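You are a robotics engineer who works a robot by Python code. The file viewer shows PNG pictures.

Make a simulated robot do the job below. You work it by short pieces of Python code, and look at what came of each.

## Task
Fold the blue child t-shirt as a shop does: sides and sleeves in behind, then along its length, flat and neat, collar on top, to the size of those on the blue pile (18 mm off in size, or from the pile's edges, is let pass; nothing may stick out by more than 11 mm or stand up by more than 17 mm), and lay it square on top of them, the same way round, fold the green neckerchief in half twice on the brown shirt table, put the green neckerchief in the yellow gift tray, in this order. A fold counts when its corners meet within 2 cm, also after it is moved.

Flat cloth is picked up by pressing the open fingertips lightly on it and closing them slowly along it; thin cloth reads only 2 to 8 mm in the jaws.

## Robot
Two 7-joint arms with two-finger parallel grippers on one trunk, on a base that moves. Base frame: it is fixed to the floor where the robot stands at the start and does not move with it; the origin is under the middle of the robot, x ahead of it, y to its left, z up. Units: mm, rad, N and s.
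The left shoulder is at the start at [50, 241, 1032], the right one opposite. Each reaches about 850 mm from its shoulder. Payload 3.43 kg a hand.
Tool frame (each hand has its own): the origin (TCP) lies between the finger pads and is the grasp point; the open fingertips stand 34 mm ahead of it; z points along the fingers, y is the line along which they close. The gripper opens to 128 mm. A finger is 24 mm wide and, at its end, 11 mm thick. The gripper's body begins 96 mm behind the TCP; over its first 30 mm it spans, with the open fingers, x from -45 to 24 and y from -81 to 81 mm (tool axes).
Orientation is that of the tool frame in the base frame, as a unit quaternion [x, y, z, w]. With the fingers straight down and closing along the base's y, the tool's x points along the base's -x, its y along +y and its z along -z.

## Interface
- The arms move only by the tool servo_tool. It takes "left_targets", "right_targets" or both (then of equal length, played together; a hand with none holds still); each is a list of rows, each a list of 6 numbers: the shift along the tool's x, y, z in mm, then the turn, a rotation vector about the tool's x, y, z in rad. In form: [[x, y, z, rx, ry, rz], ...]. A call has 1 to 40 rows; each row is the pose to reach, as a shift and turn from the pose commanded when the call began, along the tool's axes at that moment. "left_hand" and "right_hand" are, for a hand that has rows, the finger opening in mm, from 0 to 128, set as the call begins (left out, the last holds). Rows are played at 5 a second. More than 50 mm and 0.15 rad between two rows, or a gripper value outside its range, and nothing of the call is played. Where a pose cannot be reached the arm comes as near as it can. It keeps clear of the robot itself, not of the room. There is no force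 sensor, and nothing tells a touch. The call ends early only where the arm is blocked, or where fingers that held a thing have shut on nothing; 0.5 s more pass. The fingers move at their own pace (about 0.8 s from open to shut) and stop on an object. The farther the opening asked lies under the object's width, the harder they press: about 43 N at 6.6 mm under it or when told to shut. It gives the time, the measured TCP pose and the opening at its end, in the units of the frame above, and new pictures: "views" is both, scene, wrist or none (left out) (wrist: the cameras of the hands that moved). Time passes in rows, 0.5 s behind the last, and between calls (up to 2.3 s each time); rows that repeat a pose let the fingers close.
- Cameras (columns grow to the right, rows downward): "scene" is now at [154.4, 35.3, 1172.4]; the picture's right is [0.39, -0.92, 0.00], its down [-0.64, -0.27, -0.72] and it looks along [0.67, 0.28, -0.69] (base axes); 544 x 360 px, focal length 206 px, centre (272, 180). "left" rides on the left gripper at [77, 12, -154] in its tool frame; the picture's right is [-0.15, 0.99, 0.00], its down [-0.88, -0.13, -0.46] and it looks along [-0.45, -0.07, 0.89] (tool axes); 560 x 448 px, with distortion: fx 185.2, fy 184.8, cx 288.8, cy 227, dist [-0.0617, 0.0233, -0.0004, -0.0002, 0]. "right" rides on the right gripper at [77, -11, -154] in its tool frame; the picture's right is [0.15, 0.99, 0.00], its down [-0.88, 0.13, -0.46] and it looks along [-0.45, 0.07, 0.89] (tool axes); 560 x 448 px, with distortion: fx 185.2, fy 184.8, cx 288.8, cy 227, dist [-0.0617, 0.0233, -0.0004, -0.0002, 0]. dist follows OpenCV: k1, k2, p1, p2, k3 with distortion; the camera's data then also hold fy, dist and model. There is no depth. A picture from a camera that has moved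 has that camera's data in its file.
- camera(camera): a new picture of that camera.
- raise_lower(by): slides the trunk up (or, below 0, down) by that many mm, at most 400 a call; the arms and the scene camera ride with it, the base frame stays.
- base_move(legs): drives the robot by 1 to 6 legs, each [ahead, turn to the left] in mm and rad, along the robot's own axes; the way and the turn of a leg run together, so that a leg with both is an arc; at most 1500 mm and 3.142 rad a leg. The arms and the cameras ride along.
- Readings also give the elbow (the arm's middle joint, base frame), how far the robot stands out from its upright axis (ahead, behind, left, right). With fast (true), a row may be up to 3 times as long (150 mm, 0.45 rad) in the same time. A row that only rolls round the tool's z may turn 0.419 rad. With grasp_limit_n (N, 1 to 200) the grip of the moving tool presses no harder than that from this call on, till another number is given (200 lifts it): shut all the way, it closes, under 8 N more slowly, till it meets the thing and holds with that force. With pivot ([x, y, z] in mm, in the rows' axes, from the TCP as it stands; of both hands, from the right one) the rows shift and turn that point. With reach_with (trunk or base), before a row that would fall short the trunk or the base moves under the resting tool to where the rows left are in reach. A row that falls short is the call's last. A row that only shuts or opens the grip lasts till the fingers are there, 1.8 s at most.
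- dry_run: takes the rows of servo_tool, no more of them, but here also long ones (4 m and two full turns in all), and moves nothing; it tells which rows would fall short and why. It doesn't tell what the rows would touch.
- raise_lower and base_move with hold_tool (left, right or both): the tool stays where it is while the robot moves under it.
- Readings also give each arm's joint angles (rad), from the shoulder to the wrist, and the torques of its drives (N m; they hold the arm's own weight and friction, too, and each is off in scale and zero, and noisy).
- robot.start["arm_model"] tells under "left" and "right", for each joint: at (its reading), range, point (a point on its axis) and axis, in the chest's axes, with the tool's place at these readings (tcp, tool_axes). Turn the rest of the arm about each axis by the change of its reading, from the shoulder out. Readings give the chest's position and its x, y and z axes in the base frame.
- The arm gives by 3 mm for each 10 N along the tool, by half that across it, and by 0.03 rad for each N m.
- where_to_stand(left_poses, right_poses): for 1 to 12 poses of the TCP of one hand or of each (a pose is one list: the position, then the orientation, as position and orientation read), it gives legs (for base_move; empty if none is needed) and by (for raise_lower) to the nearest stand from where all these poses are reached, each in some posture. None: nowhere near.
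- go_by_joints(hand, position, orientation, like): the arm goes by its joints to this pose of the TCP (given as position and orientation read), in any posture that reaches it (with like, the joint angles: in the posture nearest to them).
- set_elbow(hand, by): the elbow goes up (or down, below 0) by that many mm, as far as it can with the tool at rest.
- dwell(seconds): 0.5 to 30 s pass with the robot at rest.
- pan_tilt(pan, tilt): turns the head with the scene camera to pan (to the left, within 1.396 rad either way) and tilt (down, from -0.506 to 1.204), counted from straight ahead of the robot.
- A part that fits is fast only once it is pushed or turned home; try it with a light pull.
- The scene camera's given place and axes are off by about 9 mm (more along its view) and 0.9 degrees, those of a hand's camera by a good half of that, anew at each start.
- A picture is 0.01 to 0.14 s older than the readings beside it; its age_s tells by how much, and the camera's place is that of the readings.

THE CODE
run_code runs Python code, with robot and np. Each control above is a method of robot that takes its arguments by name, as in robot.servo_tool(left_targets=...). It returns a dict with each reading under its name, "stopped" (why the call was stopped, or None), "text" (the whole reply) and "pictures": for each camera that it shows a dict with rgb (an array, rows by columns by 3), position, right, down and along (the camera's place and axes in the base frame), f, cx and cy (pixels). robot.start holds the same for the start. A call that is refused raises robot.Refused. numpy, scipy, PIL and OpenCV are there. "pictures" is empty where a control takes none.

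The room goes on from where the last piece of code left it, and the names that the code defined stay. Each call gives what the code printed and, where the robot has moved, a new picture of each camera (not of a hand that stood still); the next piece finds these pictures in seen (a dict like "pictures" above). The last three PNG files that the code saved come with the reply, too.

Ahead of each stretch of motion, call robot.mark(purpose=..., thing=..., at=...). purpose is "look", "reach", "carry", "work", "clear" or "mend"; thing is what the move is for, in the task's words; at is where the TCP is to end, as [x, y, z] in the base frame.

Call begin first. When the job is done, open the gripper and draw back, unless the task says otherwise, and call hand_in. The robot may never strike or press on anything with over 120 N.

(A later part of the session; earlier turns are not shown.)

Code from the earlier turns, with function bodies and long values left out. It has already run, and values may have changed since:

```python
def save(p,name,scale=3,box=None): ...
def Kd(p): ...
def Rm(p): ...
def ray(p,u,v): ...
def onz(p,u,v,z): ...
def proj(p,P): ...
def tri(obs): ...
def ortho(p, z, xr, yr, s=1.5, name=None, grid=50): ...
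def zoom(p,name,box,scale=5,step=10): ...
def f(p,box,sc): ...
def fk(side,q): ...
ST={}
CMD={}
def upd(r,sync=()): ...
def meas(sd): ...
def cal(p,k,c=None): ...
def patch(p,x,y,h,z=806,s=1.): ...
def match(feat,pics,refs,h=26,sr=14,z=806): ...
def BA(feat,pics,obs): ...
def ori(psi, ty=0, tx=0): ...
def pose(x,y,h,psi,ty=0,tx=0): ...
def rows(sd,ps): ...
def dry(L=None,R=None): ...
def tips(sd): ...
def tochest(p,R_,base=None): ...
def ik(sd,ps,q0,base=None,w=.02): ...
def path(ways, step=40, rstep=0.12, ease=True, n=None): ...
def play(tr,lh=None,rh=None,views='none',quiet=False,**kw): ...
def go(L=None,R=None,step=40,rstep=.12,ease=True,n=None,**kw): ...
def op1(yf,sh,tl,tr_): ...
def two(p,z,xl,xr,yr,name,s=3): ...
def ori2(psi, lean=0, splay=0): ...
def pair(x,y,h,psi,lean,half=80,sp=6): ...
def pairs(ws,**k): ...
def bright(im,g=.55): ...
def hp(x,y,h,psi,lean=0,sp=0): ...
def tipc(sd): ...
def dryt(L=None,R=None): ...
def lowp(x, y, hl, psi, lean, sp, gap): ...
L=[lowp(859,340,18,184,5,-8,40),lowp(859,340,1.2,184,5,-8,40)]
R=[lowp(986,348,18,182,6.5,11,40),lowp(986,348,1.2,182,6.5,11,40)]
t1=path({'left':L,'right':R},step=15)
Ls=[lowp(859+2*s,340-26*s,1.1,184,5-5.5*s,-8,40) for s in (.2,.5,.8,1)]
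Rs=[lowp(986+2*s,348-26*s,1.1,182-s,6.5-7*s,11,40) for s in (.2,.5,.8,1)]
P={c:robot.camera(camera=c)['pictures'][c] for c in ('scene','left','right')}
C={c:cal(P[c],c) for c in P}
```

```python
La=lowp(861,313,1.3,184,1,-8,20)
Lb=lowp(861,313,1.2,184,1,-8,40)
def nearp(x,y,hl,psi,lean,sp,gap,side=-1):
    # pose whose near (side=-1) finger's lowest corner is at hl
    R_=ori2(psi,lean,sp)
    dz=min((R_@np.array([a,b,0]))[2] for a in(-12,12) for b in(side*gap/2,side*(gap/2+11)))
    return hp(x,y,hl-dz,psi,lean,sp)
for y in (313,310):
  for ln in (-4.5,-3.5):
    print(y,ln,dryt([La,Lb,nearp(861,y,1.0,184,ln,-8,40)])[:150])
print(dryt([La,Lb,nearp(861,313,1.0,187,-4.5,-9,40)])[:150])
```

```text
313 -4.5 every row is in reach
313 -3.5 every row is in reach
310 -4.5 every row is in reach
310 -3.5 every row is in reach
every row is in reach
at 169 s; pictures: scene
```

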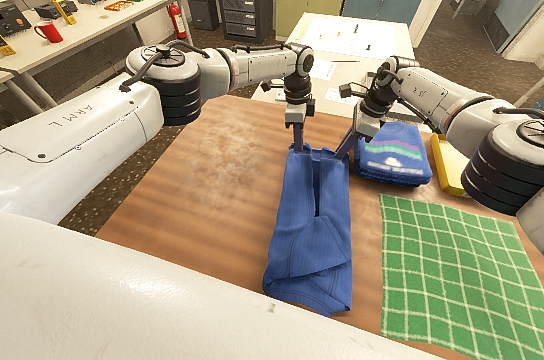

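```python
robot.mark(purpose='mend',thing='blue child t-shirt',at=[861,313,838])
Ls=[nearp(861,313,1.5,184,.5,-8,10),nearp(861,313,1.5,184,1,-8,20),nearp(861,313,1.5,184,1,-8,36),nearp(861,313,1.3,184,-.5,-8,42),nearp(861,313,1.0,184,-3,-8,42),nearp(861,313,1.0,184,-4.5,-8,42)]
r=play({'left':Ls},lh=42,grasp_limit_n=30)
P={c:robot.camera(camera=c)['pictures'][c] for c in ('scene','left','right')}
save(bright(P['right']['rgb'],.8),'r.png',4,(190,0,400,260))
save(bright(P['left']['rgb'],.8),'l.png',5,(200,140,380,300))
save(P['scene'],'s.png',6,(250,100,400,230))
```

```text
left t 170.4 tips [861.  313.2   3.7] err [-0.1  0.1  2.6] rot 0.004 gap 42.5 q [1.426, -0.148, -1.758, 0.115, 1.88, -1.438, -1.251] tq [18.34, -1.9, 0.88, -0.74]
at 170 s; pictures: scene, left, r.png, l.png, s.png
```

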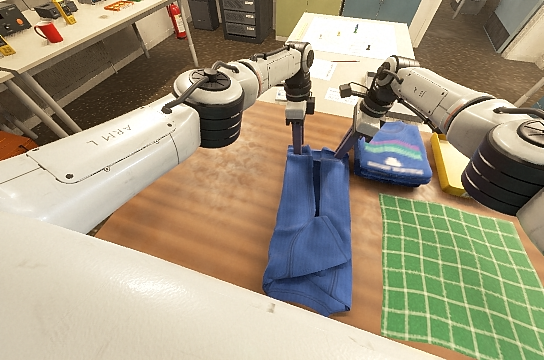

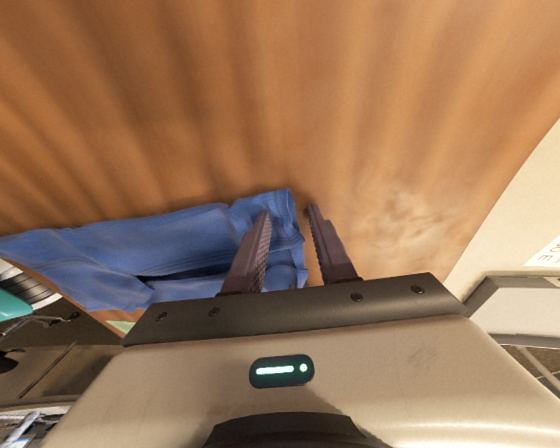

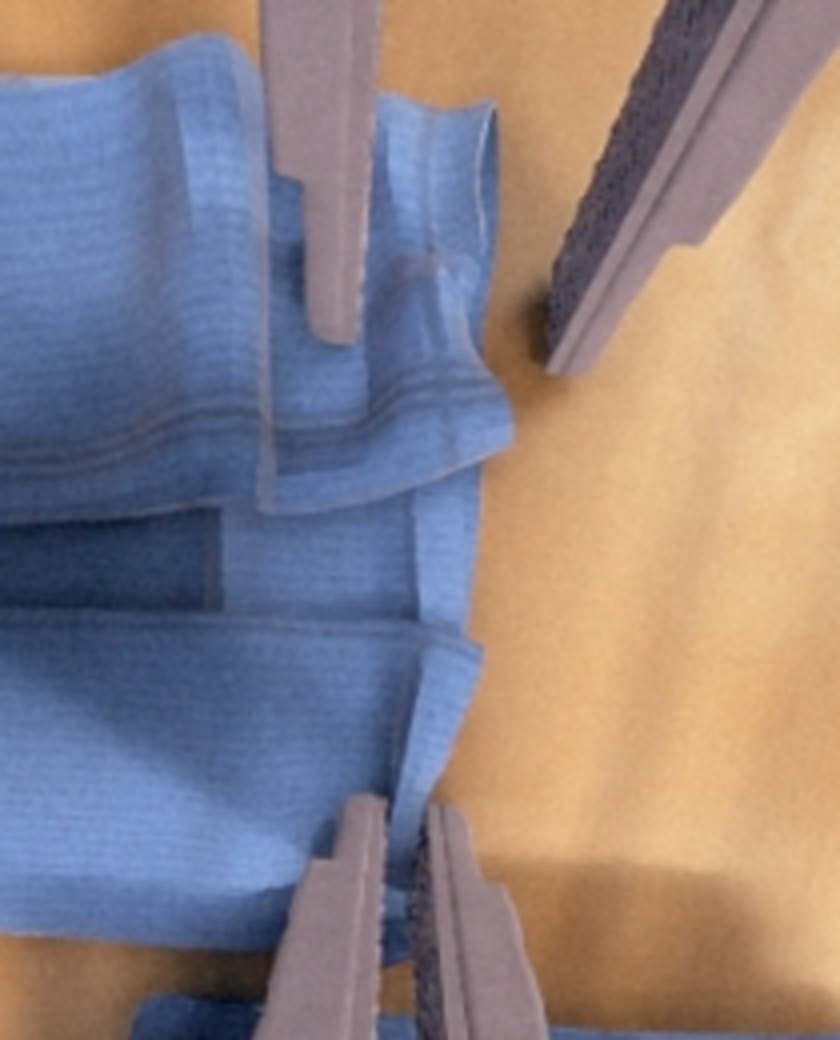

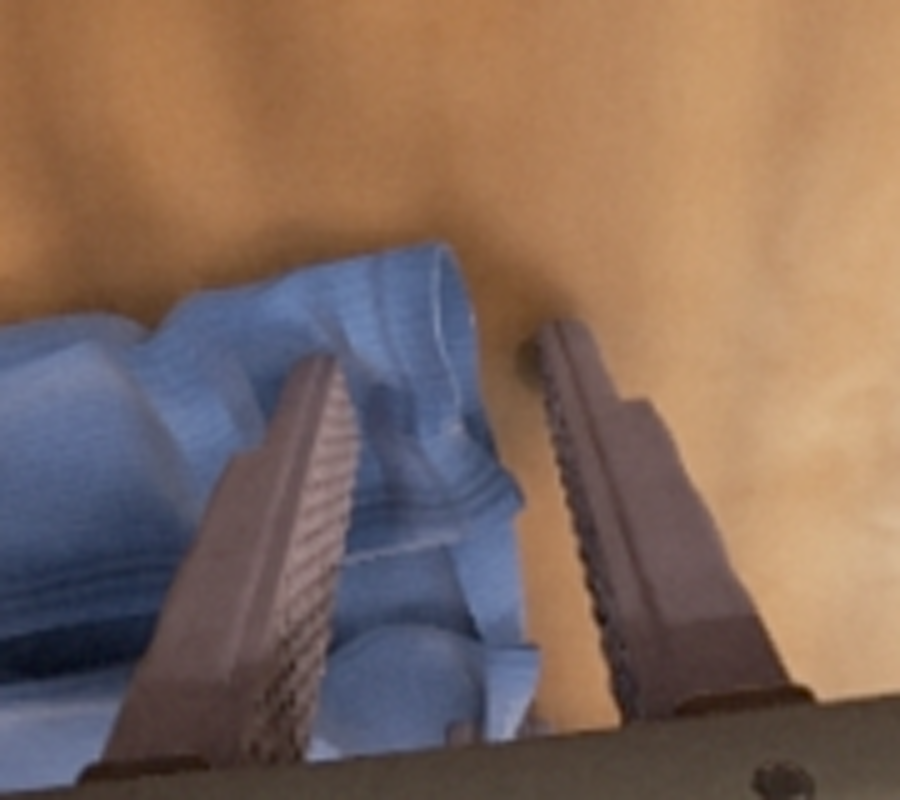

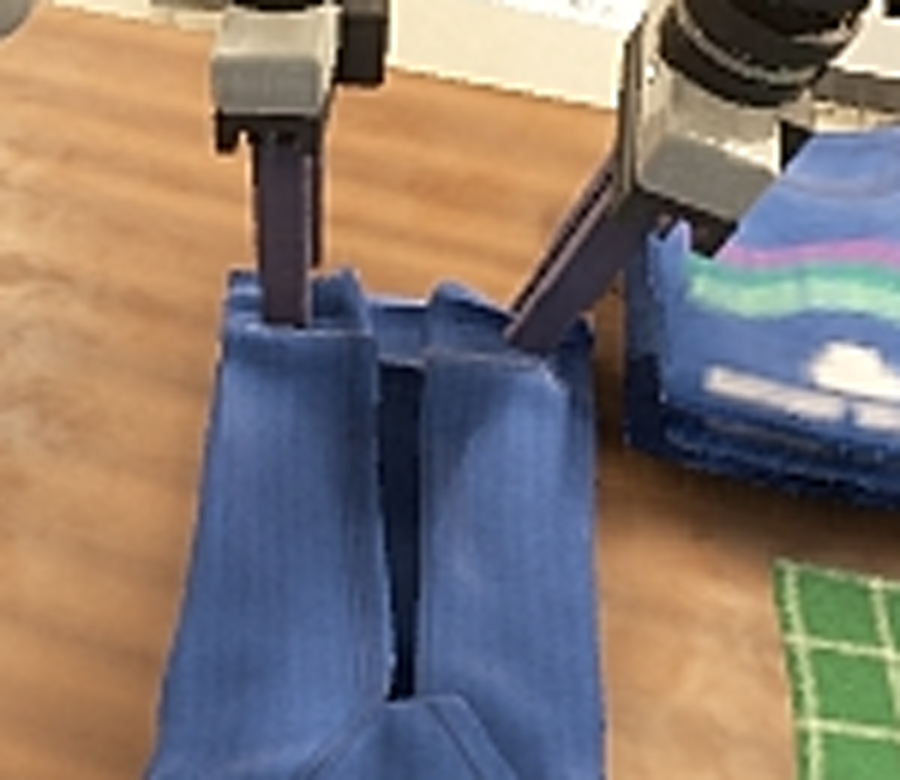

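```python
r=play({'left':[CMD['left']]},lh=0,grasp_limit_n=7.5)
P={c:robot.camera(camera=c)['pictures'][c] for c in ('scene','left','right')}
save(bright(P['right']['rgb'],.8),'r.png',4,(190,0,400,260))
save(bright(P['left']['rgb'],.8),'l.png',5,(200,140,380,300))
C={c:cal(P[c],c) for c in P}
b=ortho(C['scene'],806,(780,1160),(-160,420),2,'o_s.png')
```

```text
left t 173.1 tips [861.7 310.1   4.3] err [ 0.7 -2.6  3.2] rot 0.009 gap 7.4 q [1.428, -0.147, -1.756, 0.126, 1.878, -1.447, -1.241] tq [20.24, -0.79, 0.36, -0.87]
at 173 s; pictures: scene, left, r.png, l.png, o_s.png
```

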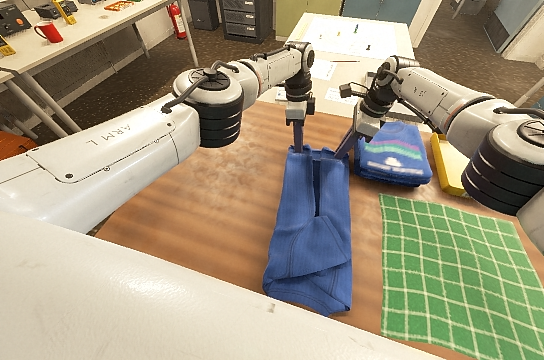

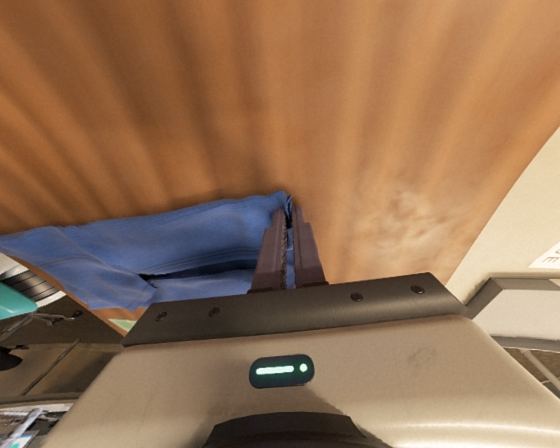

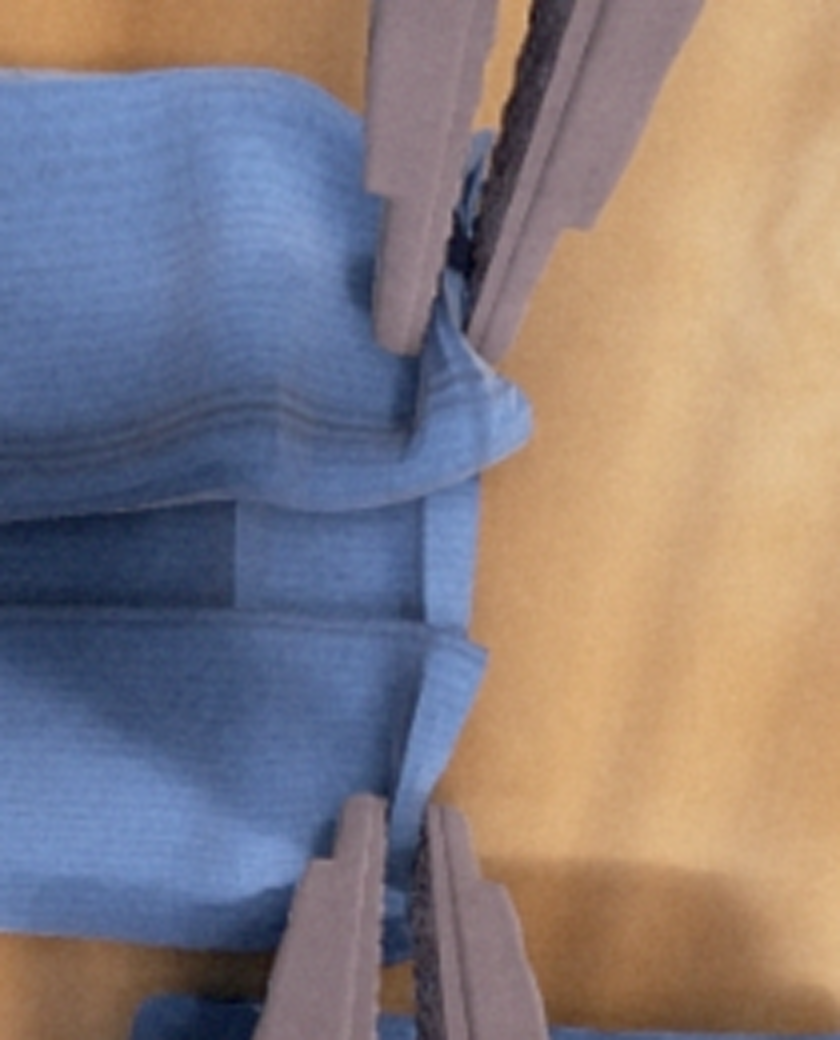

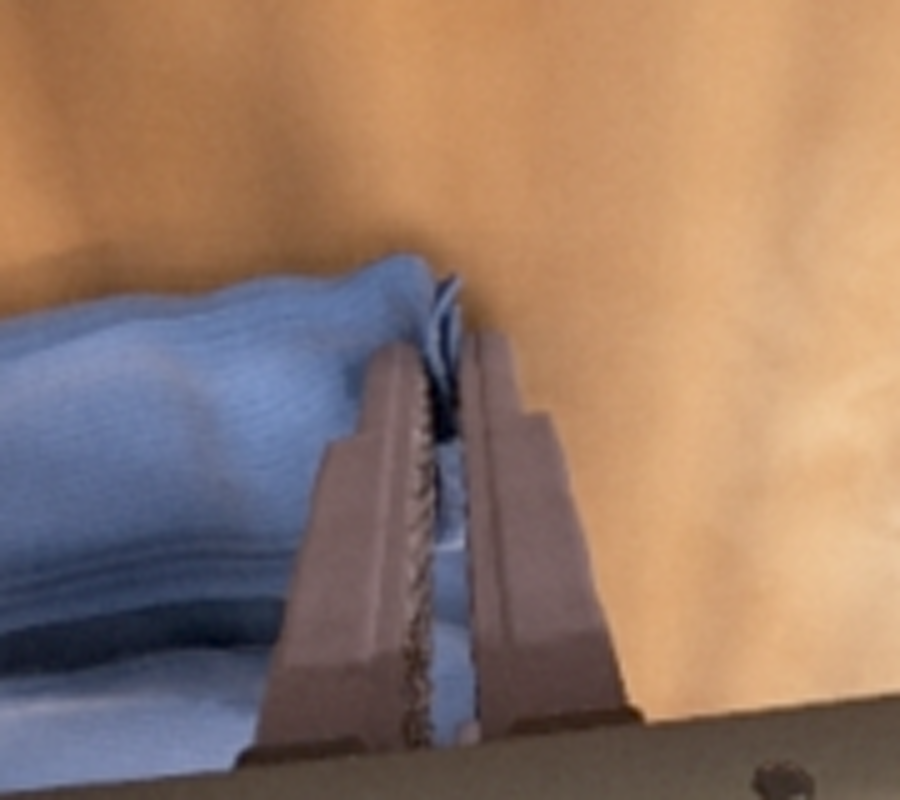

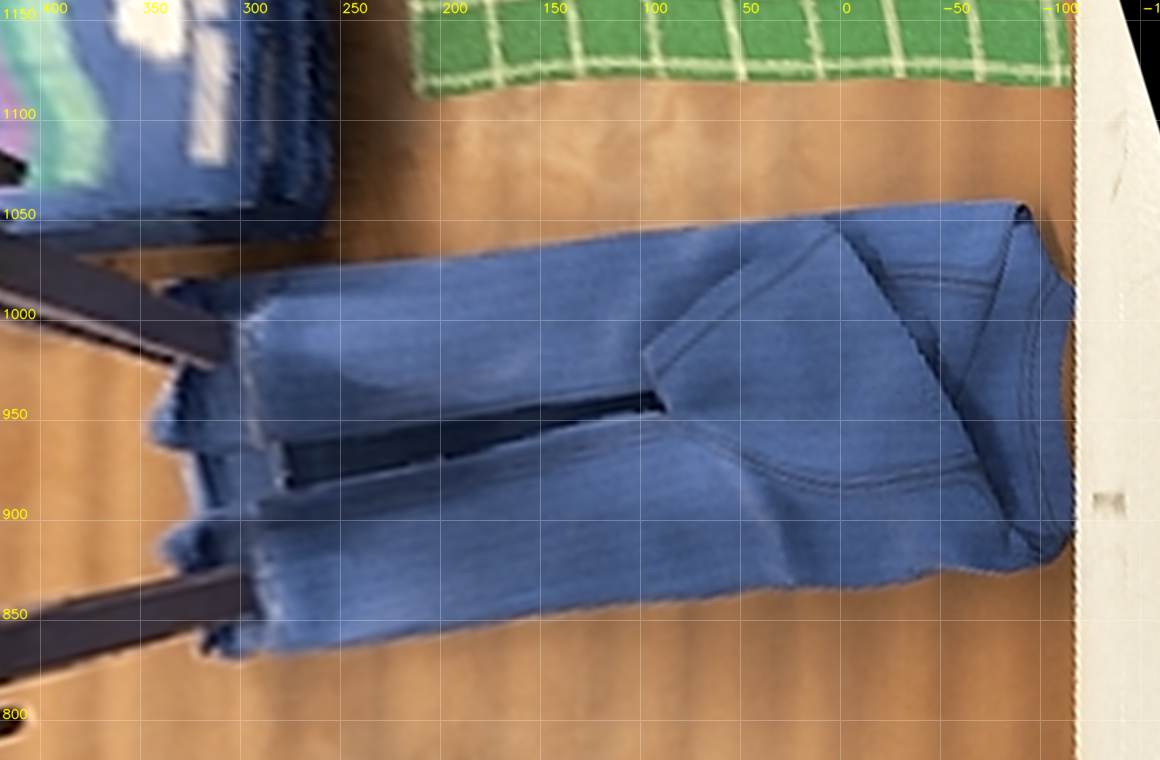

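```python
def hem2(x,y,h,lean,yaw=4.2,half=64.2,dh=0):
    a=np.radians(yaw);d=np.array([np.cos(a),np.sin(a)])*half
    return hp(x-d[0],y-d[1],h-.7+dh,180+yaw,lean,-8),hp(x+d[0],y+d[1],h+.7-dh,177+yaw,lean,11)
W=[hem2(924,314,40,0),hem2(922,302,150,0),hem2(920,288,258,0)]
L=[a for a,b in W];R=[b for a,b in W]
print(dryt(L,R))
W2=W+[hem2(921,270,205,3),hem2(927,190,140,10),hem2(934,110,70,18),hem2(938,55,18,24)]
print(dryt([a for a,b in W2],[b for a,b in W2]))
```

```text
every row is in reach
every row is in reach
at 173 s; pictures: scene
```

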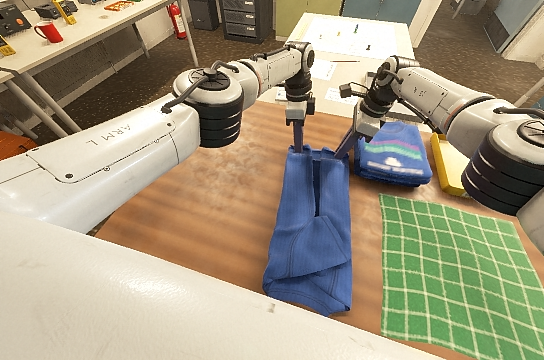

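```python
robot.mark(purpose='work',thing='blue child t-shirt',at=[856,284,1092])
r=go(L,R,step=26,grasp_limit_n=25)
def look(z=806,xr=(780,1160),yr=(-160,420),s=2):
    global P,C
    P={c:robot.camera(camera=c)['pictures'][c] for c in ('scene','left','right')}
    C={c:cal(P[c],c) for c in P}
look()
save(P['scene'],'s.png',4,(200,20,460,330))
b=ortho(C['scene'],806,(780,1160),(-160,420),2,'o_s.png')
a=ortho(C['right'],806,(780,1160),(-160,420),2,'o_r.png')
```

```text
left t 176.1 tips [856.9 283.1 257.1] err [ 0.9 -0.1 -0.2] rot 0.005 gap 4.7 q [1.925, 0.169, -1.73, 0.791, 1.997, -1.662, -0.864] tq [22.81, 0.13, 3.19, -1.35]
right t 176.1 tips [983.7 292.6 258.4] err [-0.2 -0.1 -0.3] rot 0.003 gap 5.5 q [1.913, 0.047, -1.763, 0.602, -1.068, 1.653, -1.014] tq [14.79, 1.12, 4.56, -1.79]
at 176 s; pictures: scene, right, left, s.png, o_s.png, o_r.png
```

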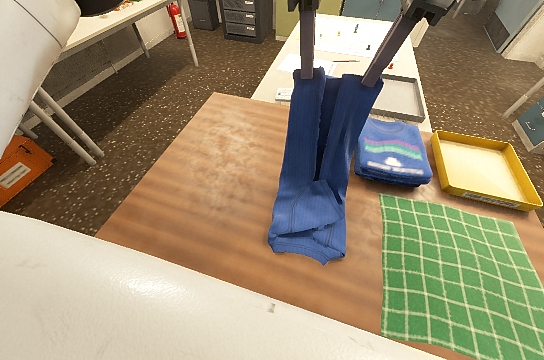

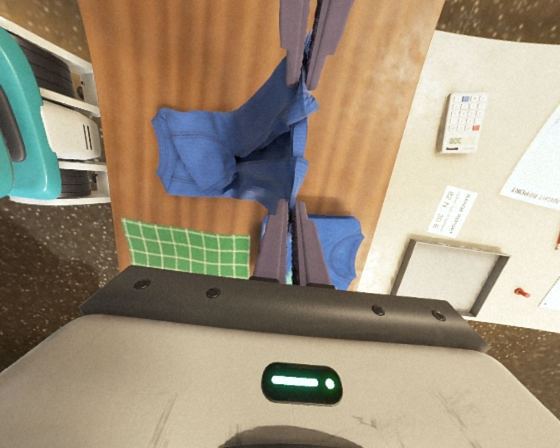

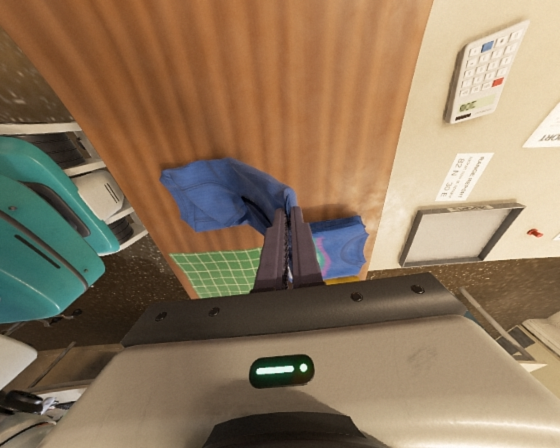

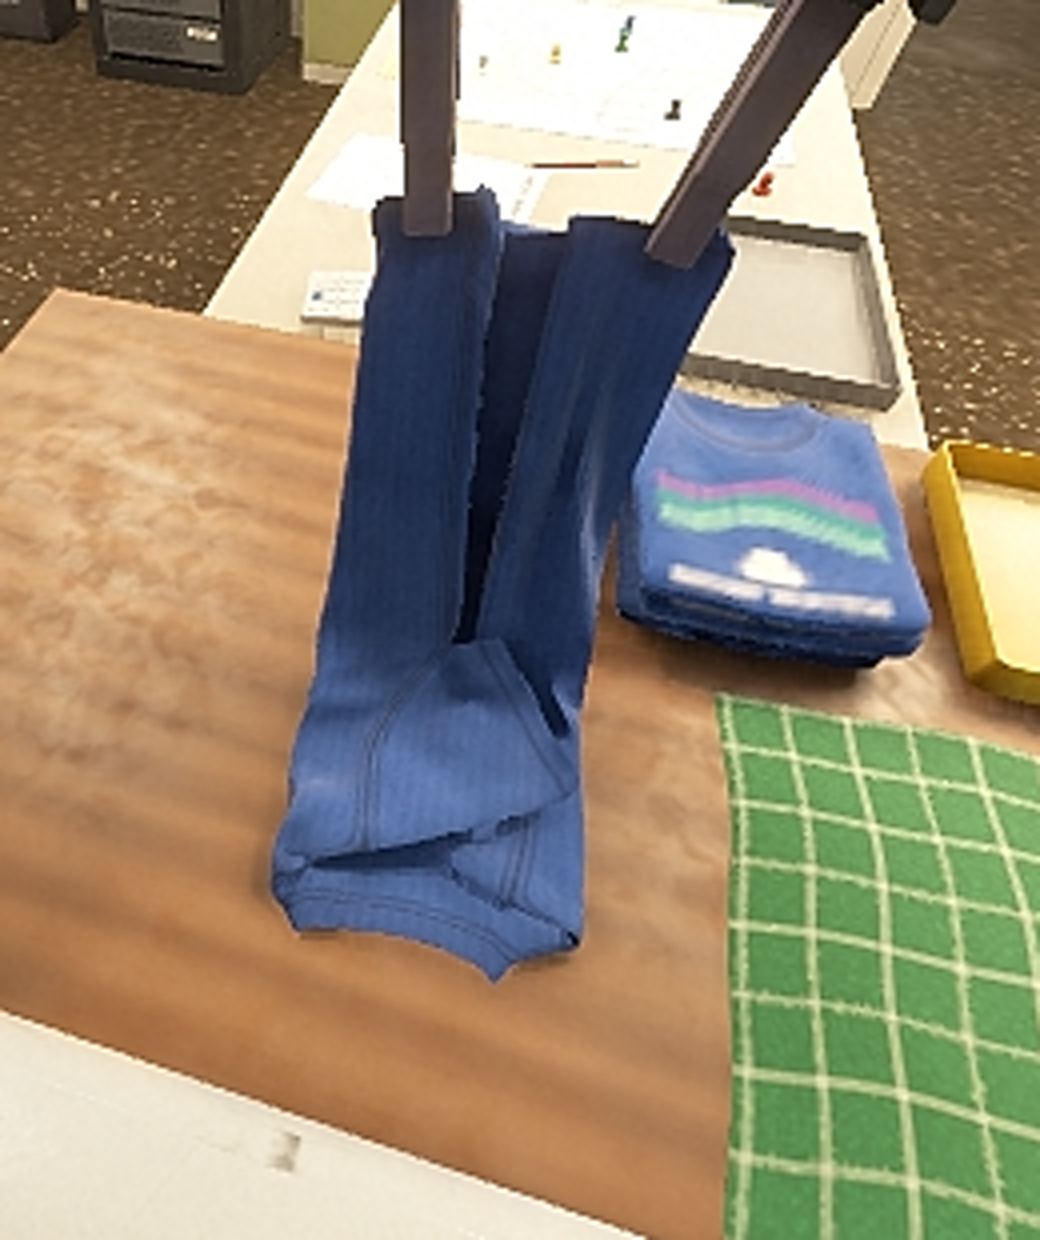

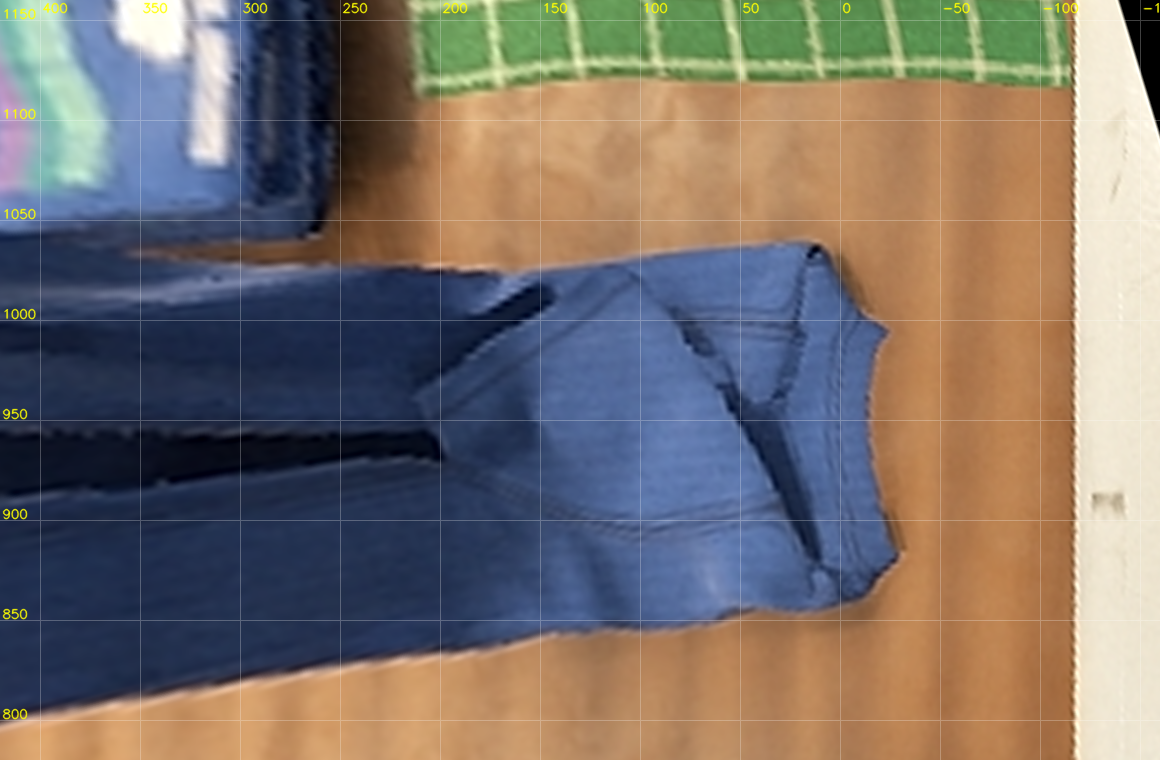

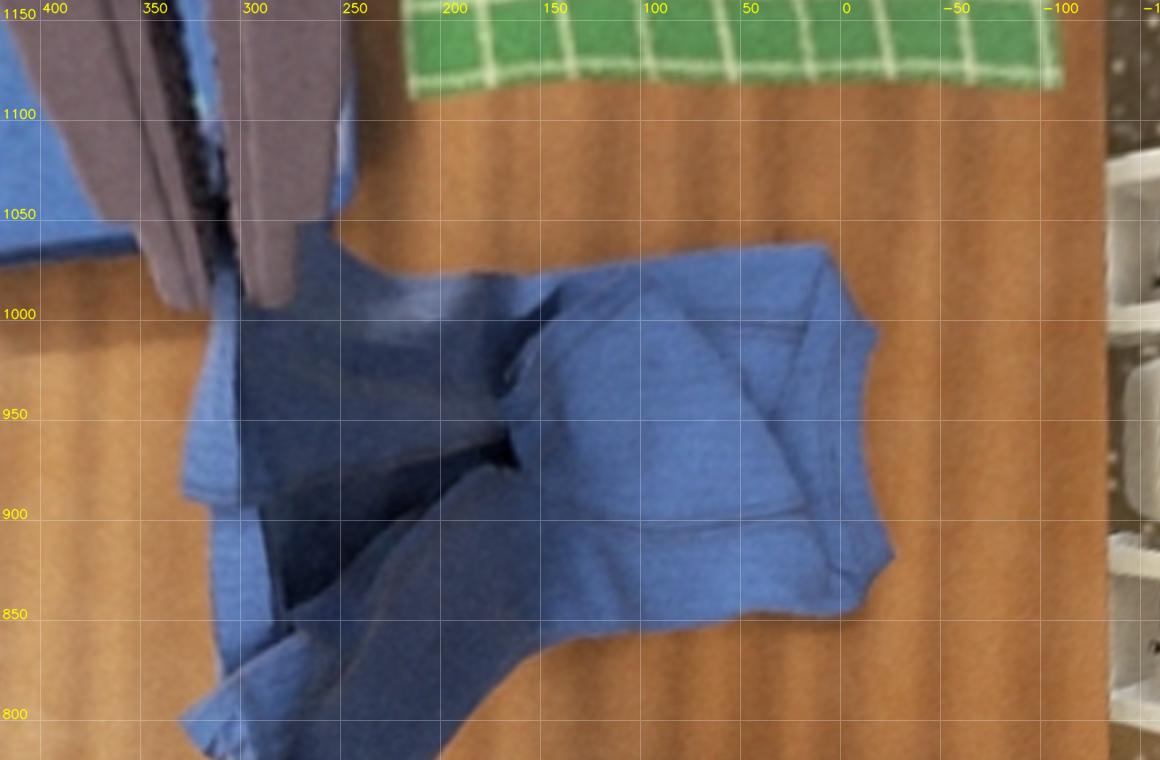

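```python
W=[hem2(922,262,214,2),hem2(927,205,184,10,yaw=4.6),hem2(932,150,150,18,yaw=4.8),hem2(936,100,110,24,yaw=5)]
for ln in (24,20,16,12):
    W2=W+[hem2(940,55,64,(24+ln)/2,yaw=5),hem2(944,13,16,ln,yaw=5),hem2(946,-25,16,ln-6,yaw=5)]
    print(ln,dryt([a for a,b in W2],[b for a,b in W2])[:330])
```

```text
24 right hand would fall short: row 7 (row 7: joint 4 at its end (1 is at the shoulder); short by 21.0 mm and 0.052 rad; the last pose is in reach with the trunk moved by 50.0 mm; with reach_with the robot looks for a place from which the rows are in reach)
20 every row is in reach
16 every row is in reach
12 every row is in reach
at 176 s; pictures: scene
```

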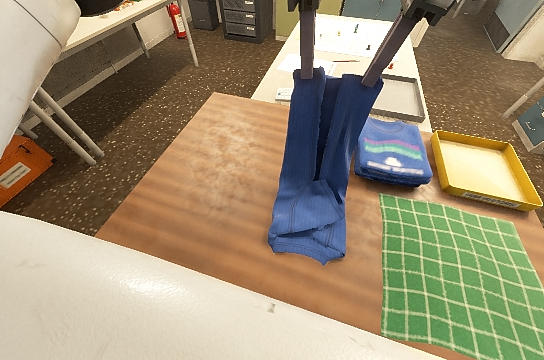

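```python
W2=W+[hem2(940,58,68,24,yaw=5)]
robot.mark(purpose='work',thing='blue child t-shirt',at=[880,0,846])
r=go([a for a,b in W2],[b for a,b in W2],step=24)
look()
save(P['scene'],'s.png',4,(200,100,460,330))
save(bright(P['left']['rgb'],.8),'l.png',3,(150,100,500,330))
a=ortho(C['right'],806,(780,1160),(-160,420),2,'o_r.png')
```

```text
left t 179.7 tips [876.6  50.8  68.3] err [ 0.5 -1.3  1. ] rot 0.008 gap 4.7 q [1.869, 0.419, -2.033, 2.407, 1.051, -1.234, 0.595] tq [14.29, -0.21, 3.39, -0.44]
right t 179.7 tips [1004.5   63.    68.7] err [ 0.5 -0.6  0. ] rot 0.004 gap 5.1 q [1.881, 0.564, -2.082, 2.417, -2.152, 1.086, 0.377] tq [9.1, 0.19, 6.06, -0.27]
at 180 s; pictures: scene, right, left, s.png, l.png, o_r.png
```

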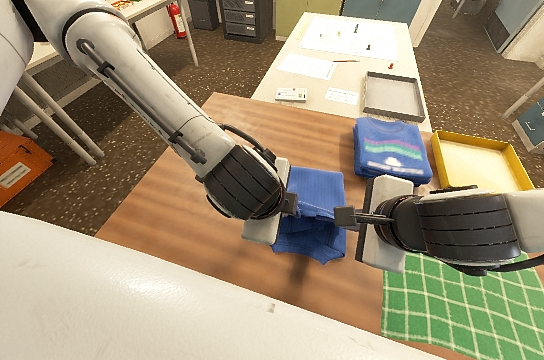

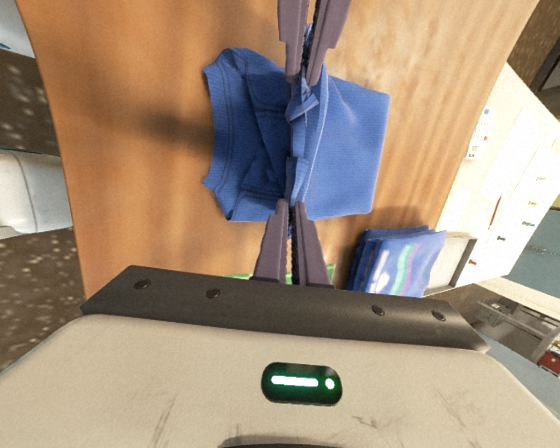

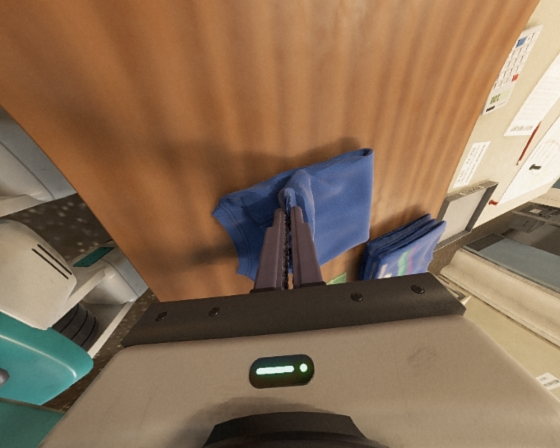

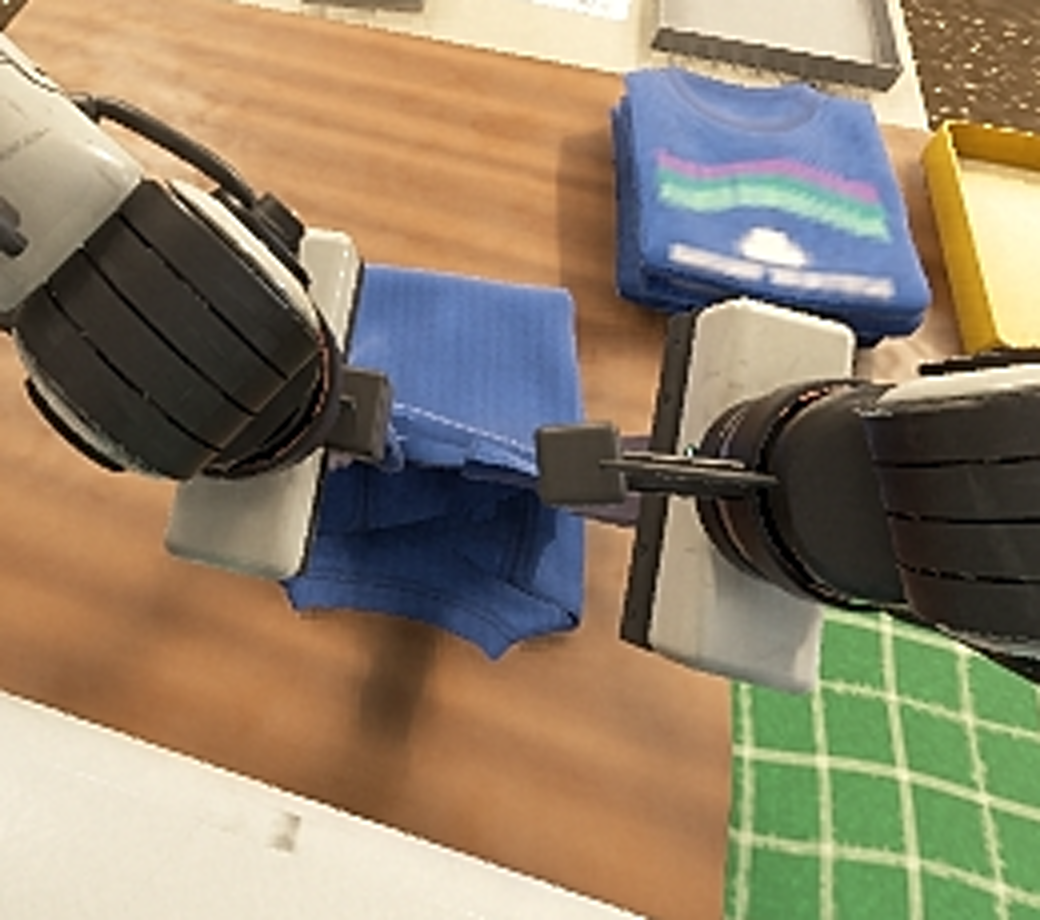

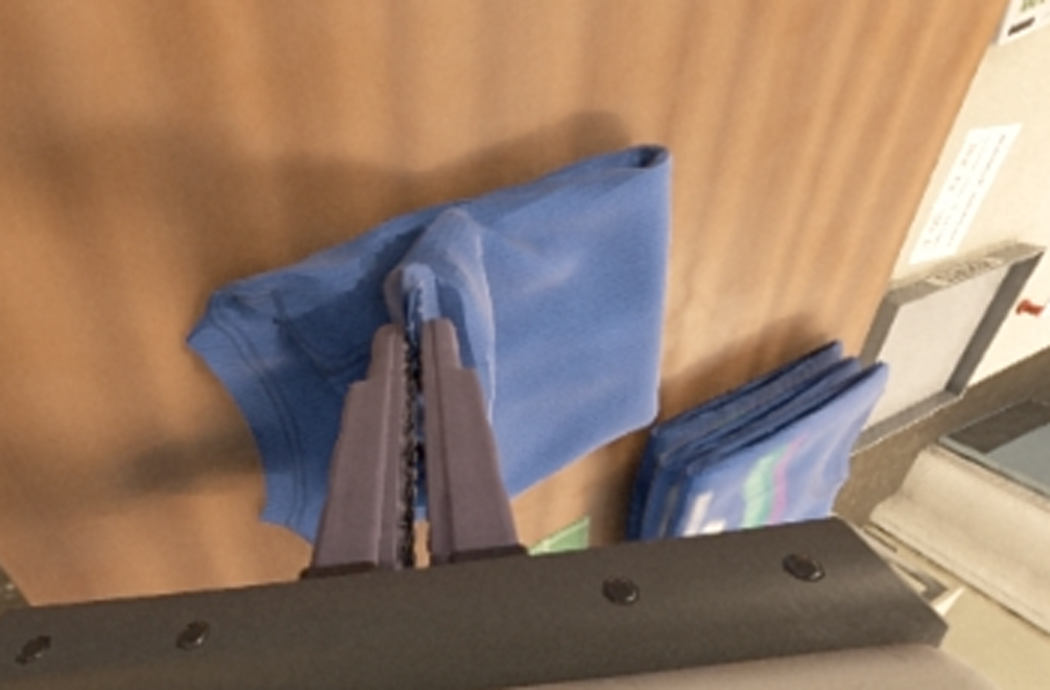

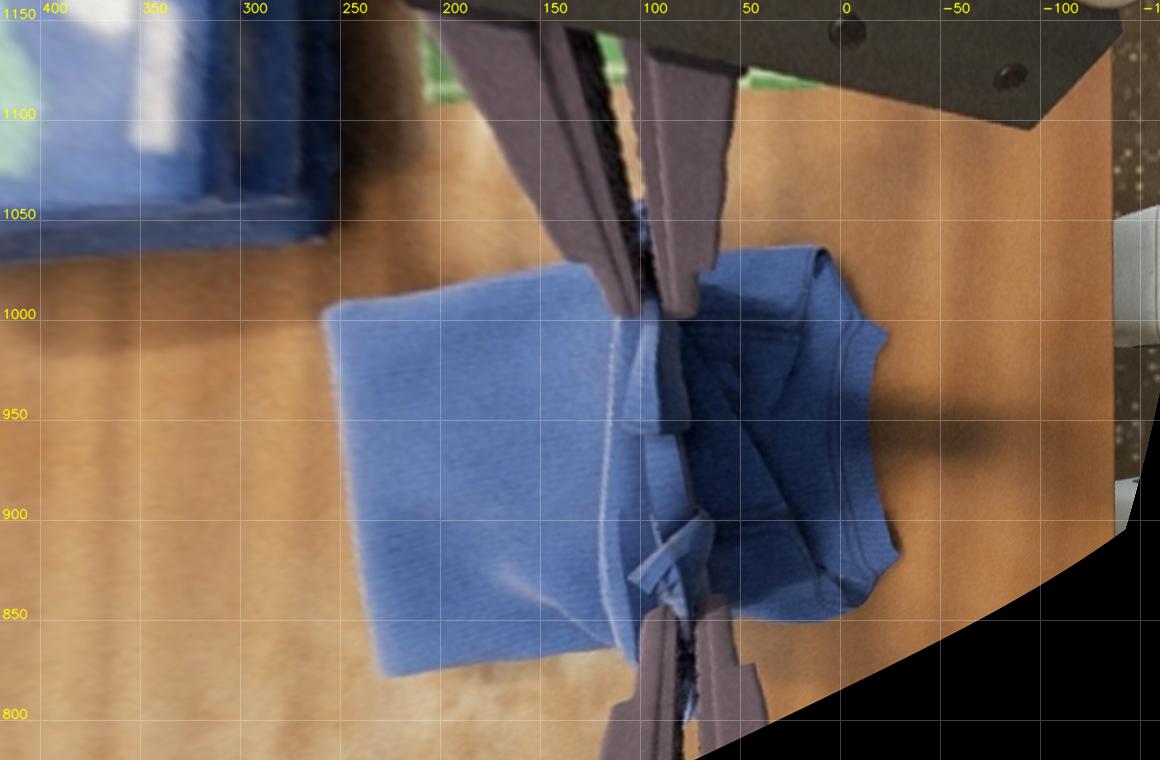

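```python
save(bright(P['right']['rgb'],.75),'r.png',5,(190,30,410,240))
save(bright(P['left']['rgb'],.75),'l.png',5,(200,130,400,290))
a=ortho(C['scene'],816,(780,1160),(-160,420),2,'o_s.png')
print(C['right']['position'],C['left']['position'],C['scene']['position'])
```

```text
[ 968.7322  -27.0726 1040.6333] [ 774.8589  -16.6954 1034.674 ] [ 914.2096 -167.0191 1286.2406]
at 180 s; pictures: r.png, l.png, o_s.png
```

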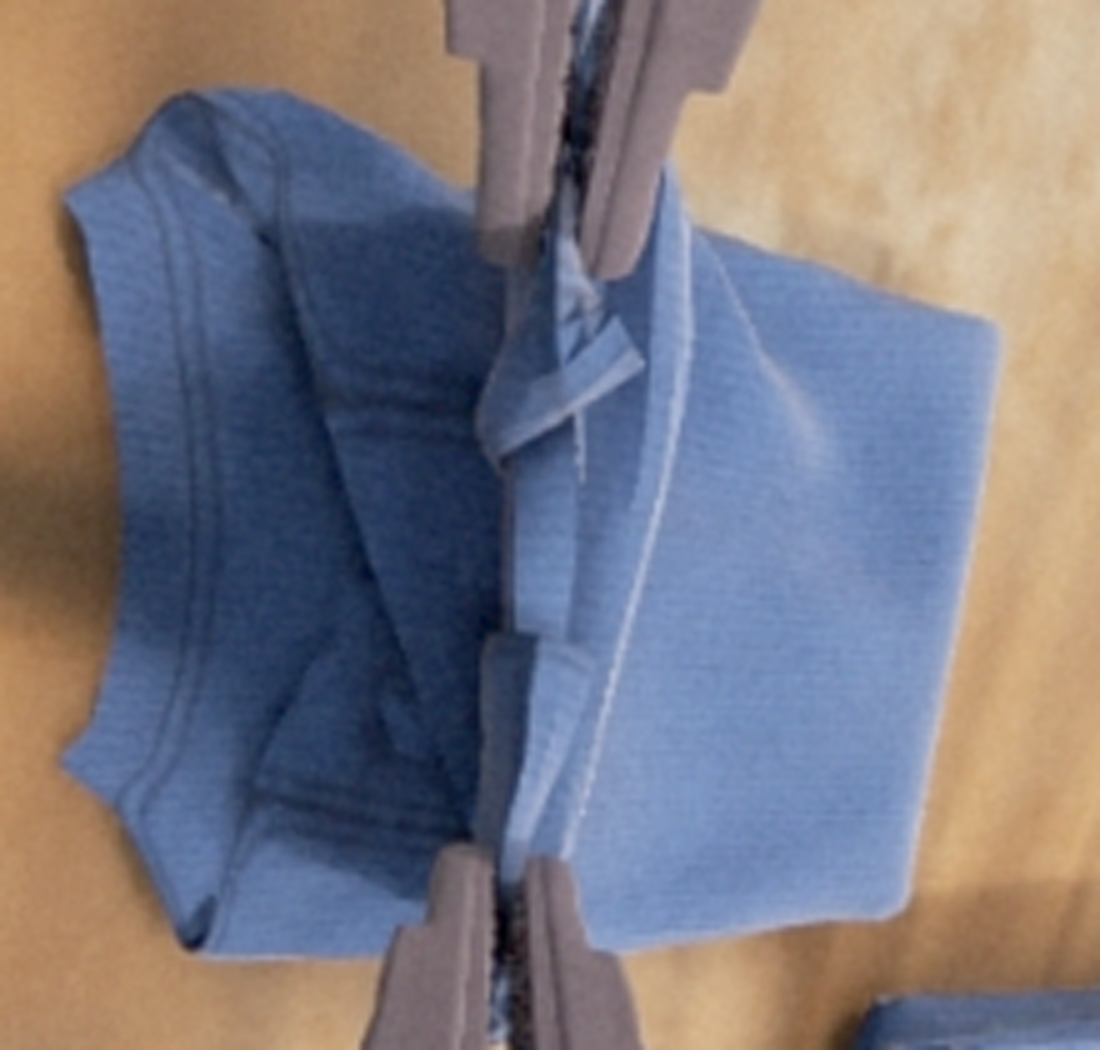

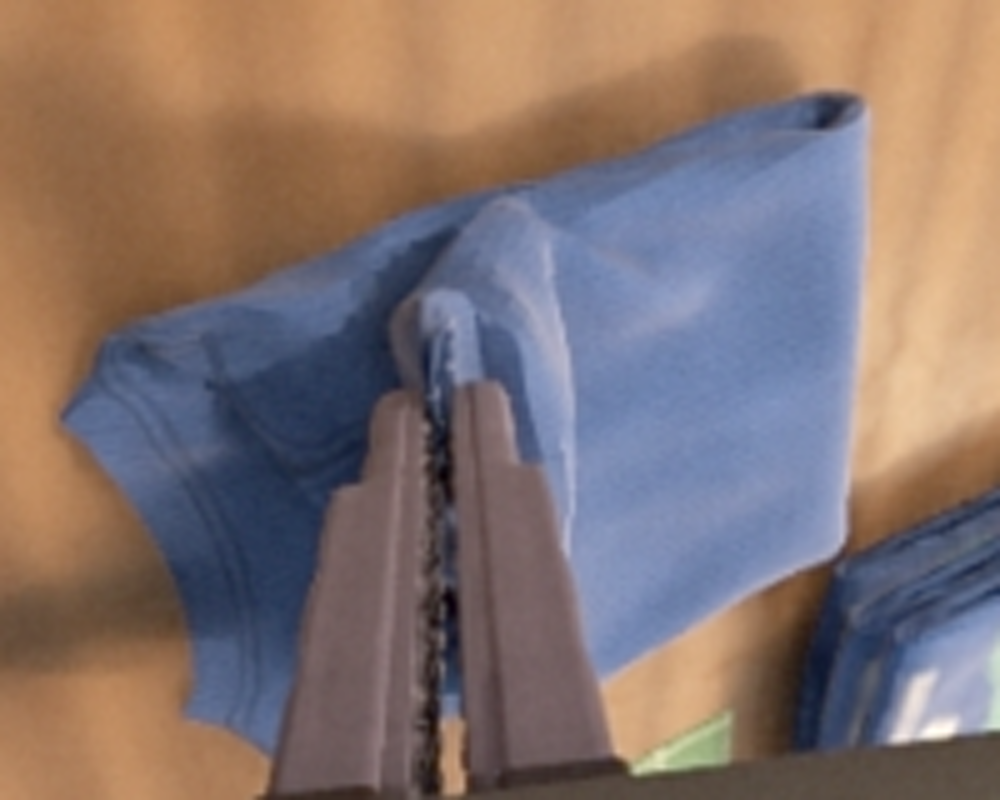

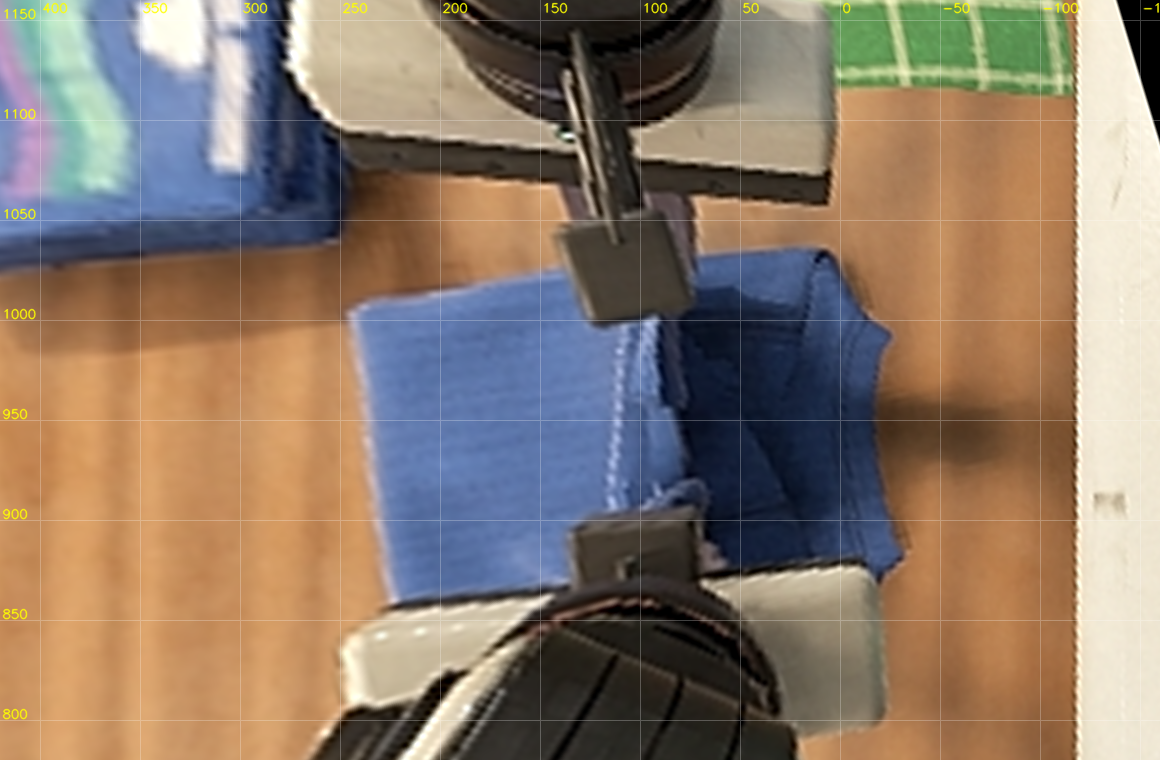

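```python
fr=f(C['right'],(190,30),5);fl=f(C['left'],(200,130),5)
for nm,o in dict(noseL=[fr(997,325),fl(864,118)],noseR=[fr(905,908),fl(843,553)],tipL=[fr(66,197),fl(62,418)],tipR=[fr(62,765),fl(188,717)],shL=[fr(190,95),fl(108,340)]).items():
    print(nm,*tri(o))
print(onz(*fl(850,93),803), onz(*fl(660,148),803), onz(*fl(420,210),803), onz(*fl(260,285),803))
print(onz(*fr(200,955),806),onz(*fr(400,955),806),onz(*fr(640,950),812),onz(*fr(800,922),812))
```

```text
noseL [835.4761 202.9604 830.3781] [array([1.7, 0. ]), array([-1.6, -0. ])]
noseR [1000.3402  228.2392  832.5313] [array([0.9, 0.2]), array([-0.7, -0.1])]
tipL [880.5957 -28.1952 801.6911] [array([1.8, 0.8]), array([-1.3,  0.3])]
tipR [993.5766 -21.5288 802.0103] [array([2.2, 0.3]), array([-1.4,  0.5])]
shL [859.3457  -9.7338 811.52  ] [array([-0.8, -0.4]), array([ 0.6, -0.1])]
[835.3686 228.1971 803.    ] [841.8233 154.6544 803.    ] [846.2344  76.709  803.    ] [857.1925  30.1773 803.    ]
[1036.5309   10.7524  806.    ] [1033.491    64.8069  806.    ] [1025.7753  140.3665  812.    ] [1012.1617  202.6273  812.    ]
at 180 s; pictures: none, as the robot has not moved
```

```python
W=[hem2(942,32,42,21,yaw=4.5),hem2(944,14,22,16,yaw=4),hem2(944.3,12,11.5,12,yaw=4)]
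r=go([a for a,b in W],[b for a,b in W],step=14)
look()
save(bright(P['right']['rgb'],.75),'r.png',4,(190,0,430,250))
save(bright(P['left']['rgb'],.75),'l.png',4,(200,120,440,300))
a=ortho(C['right'],812,(780,1160),(-160,420),2,'o_r.png')
```

```text
left t 181.6 tips [881.1   6.5  13.6] err [ 0.8 -1.   2.8] rot 0.002 gap 4.7 q [1.74, 0.422, -2.079, 2.353, 1.091, -1.126, 0.534] tq [12.74, -1.14, 2.51, 0.18]
right t 181.6 tips [1008.2   17.3   14.8] err [-0.1  0.6  2.6] rot 0.007 gap 5.5 q [1.773, 0.553, -2.14, 2.372, -2.089, 1.002, 0.351] tq [6.48, -0.7, 3.47, 1.59]
at 183 s; pictures: scene, right, left, r.png, l.png, o_r.png
```

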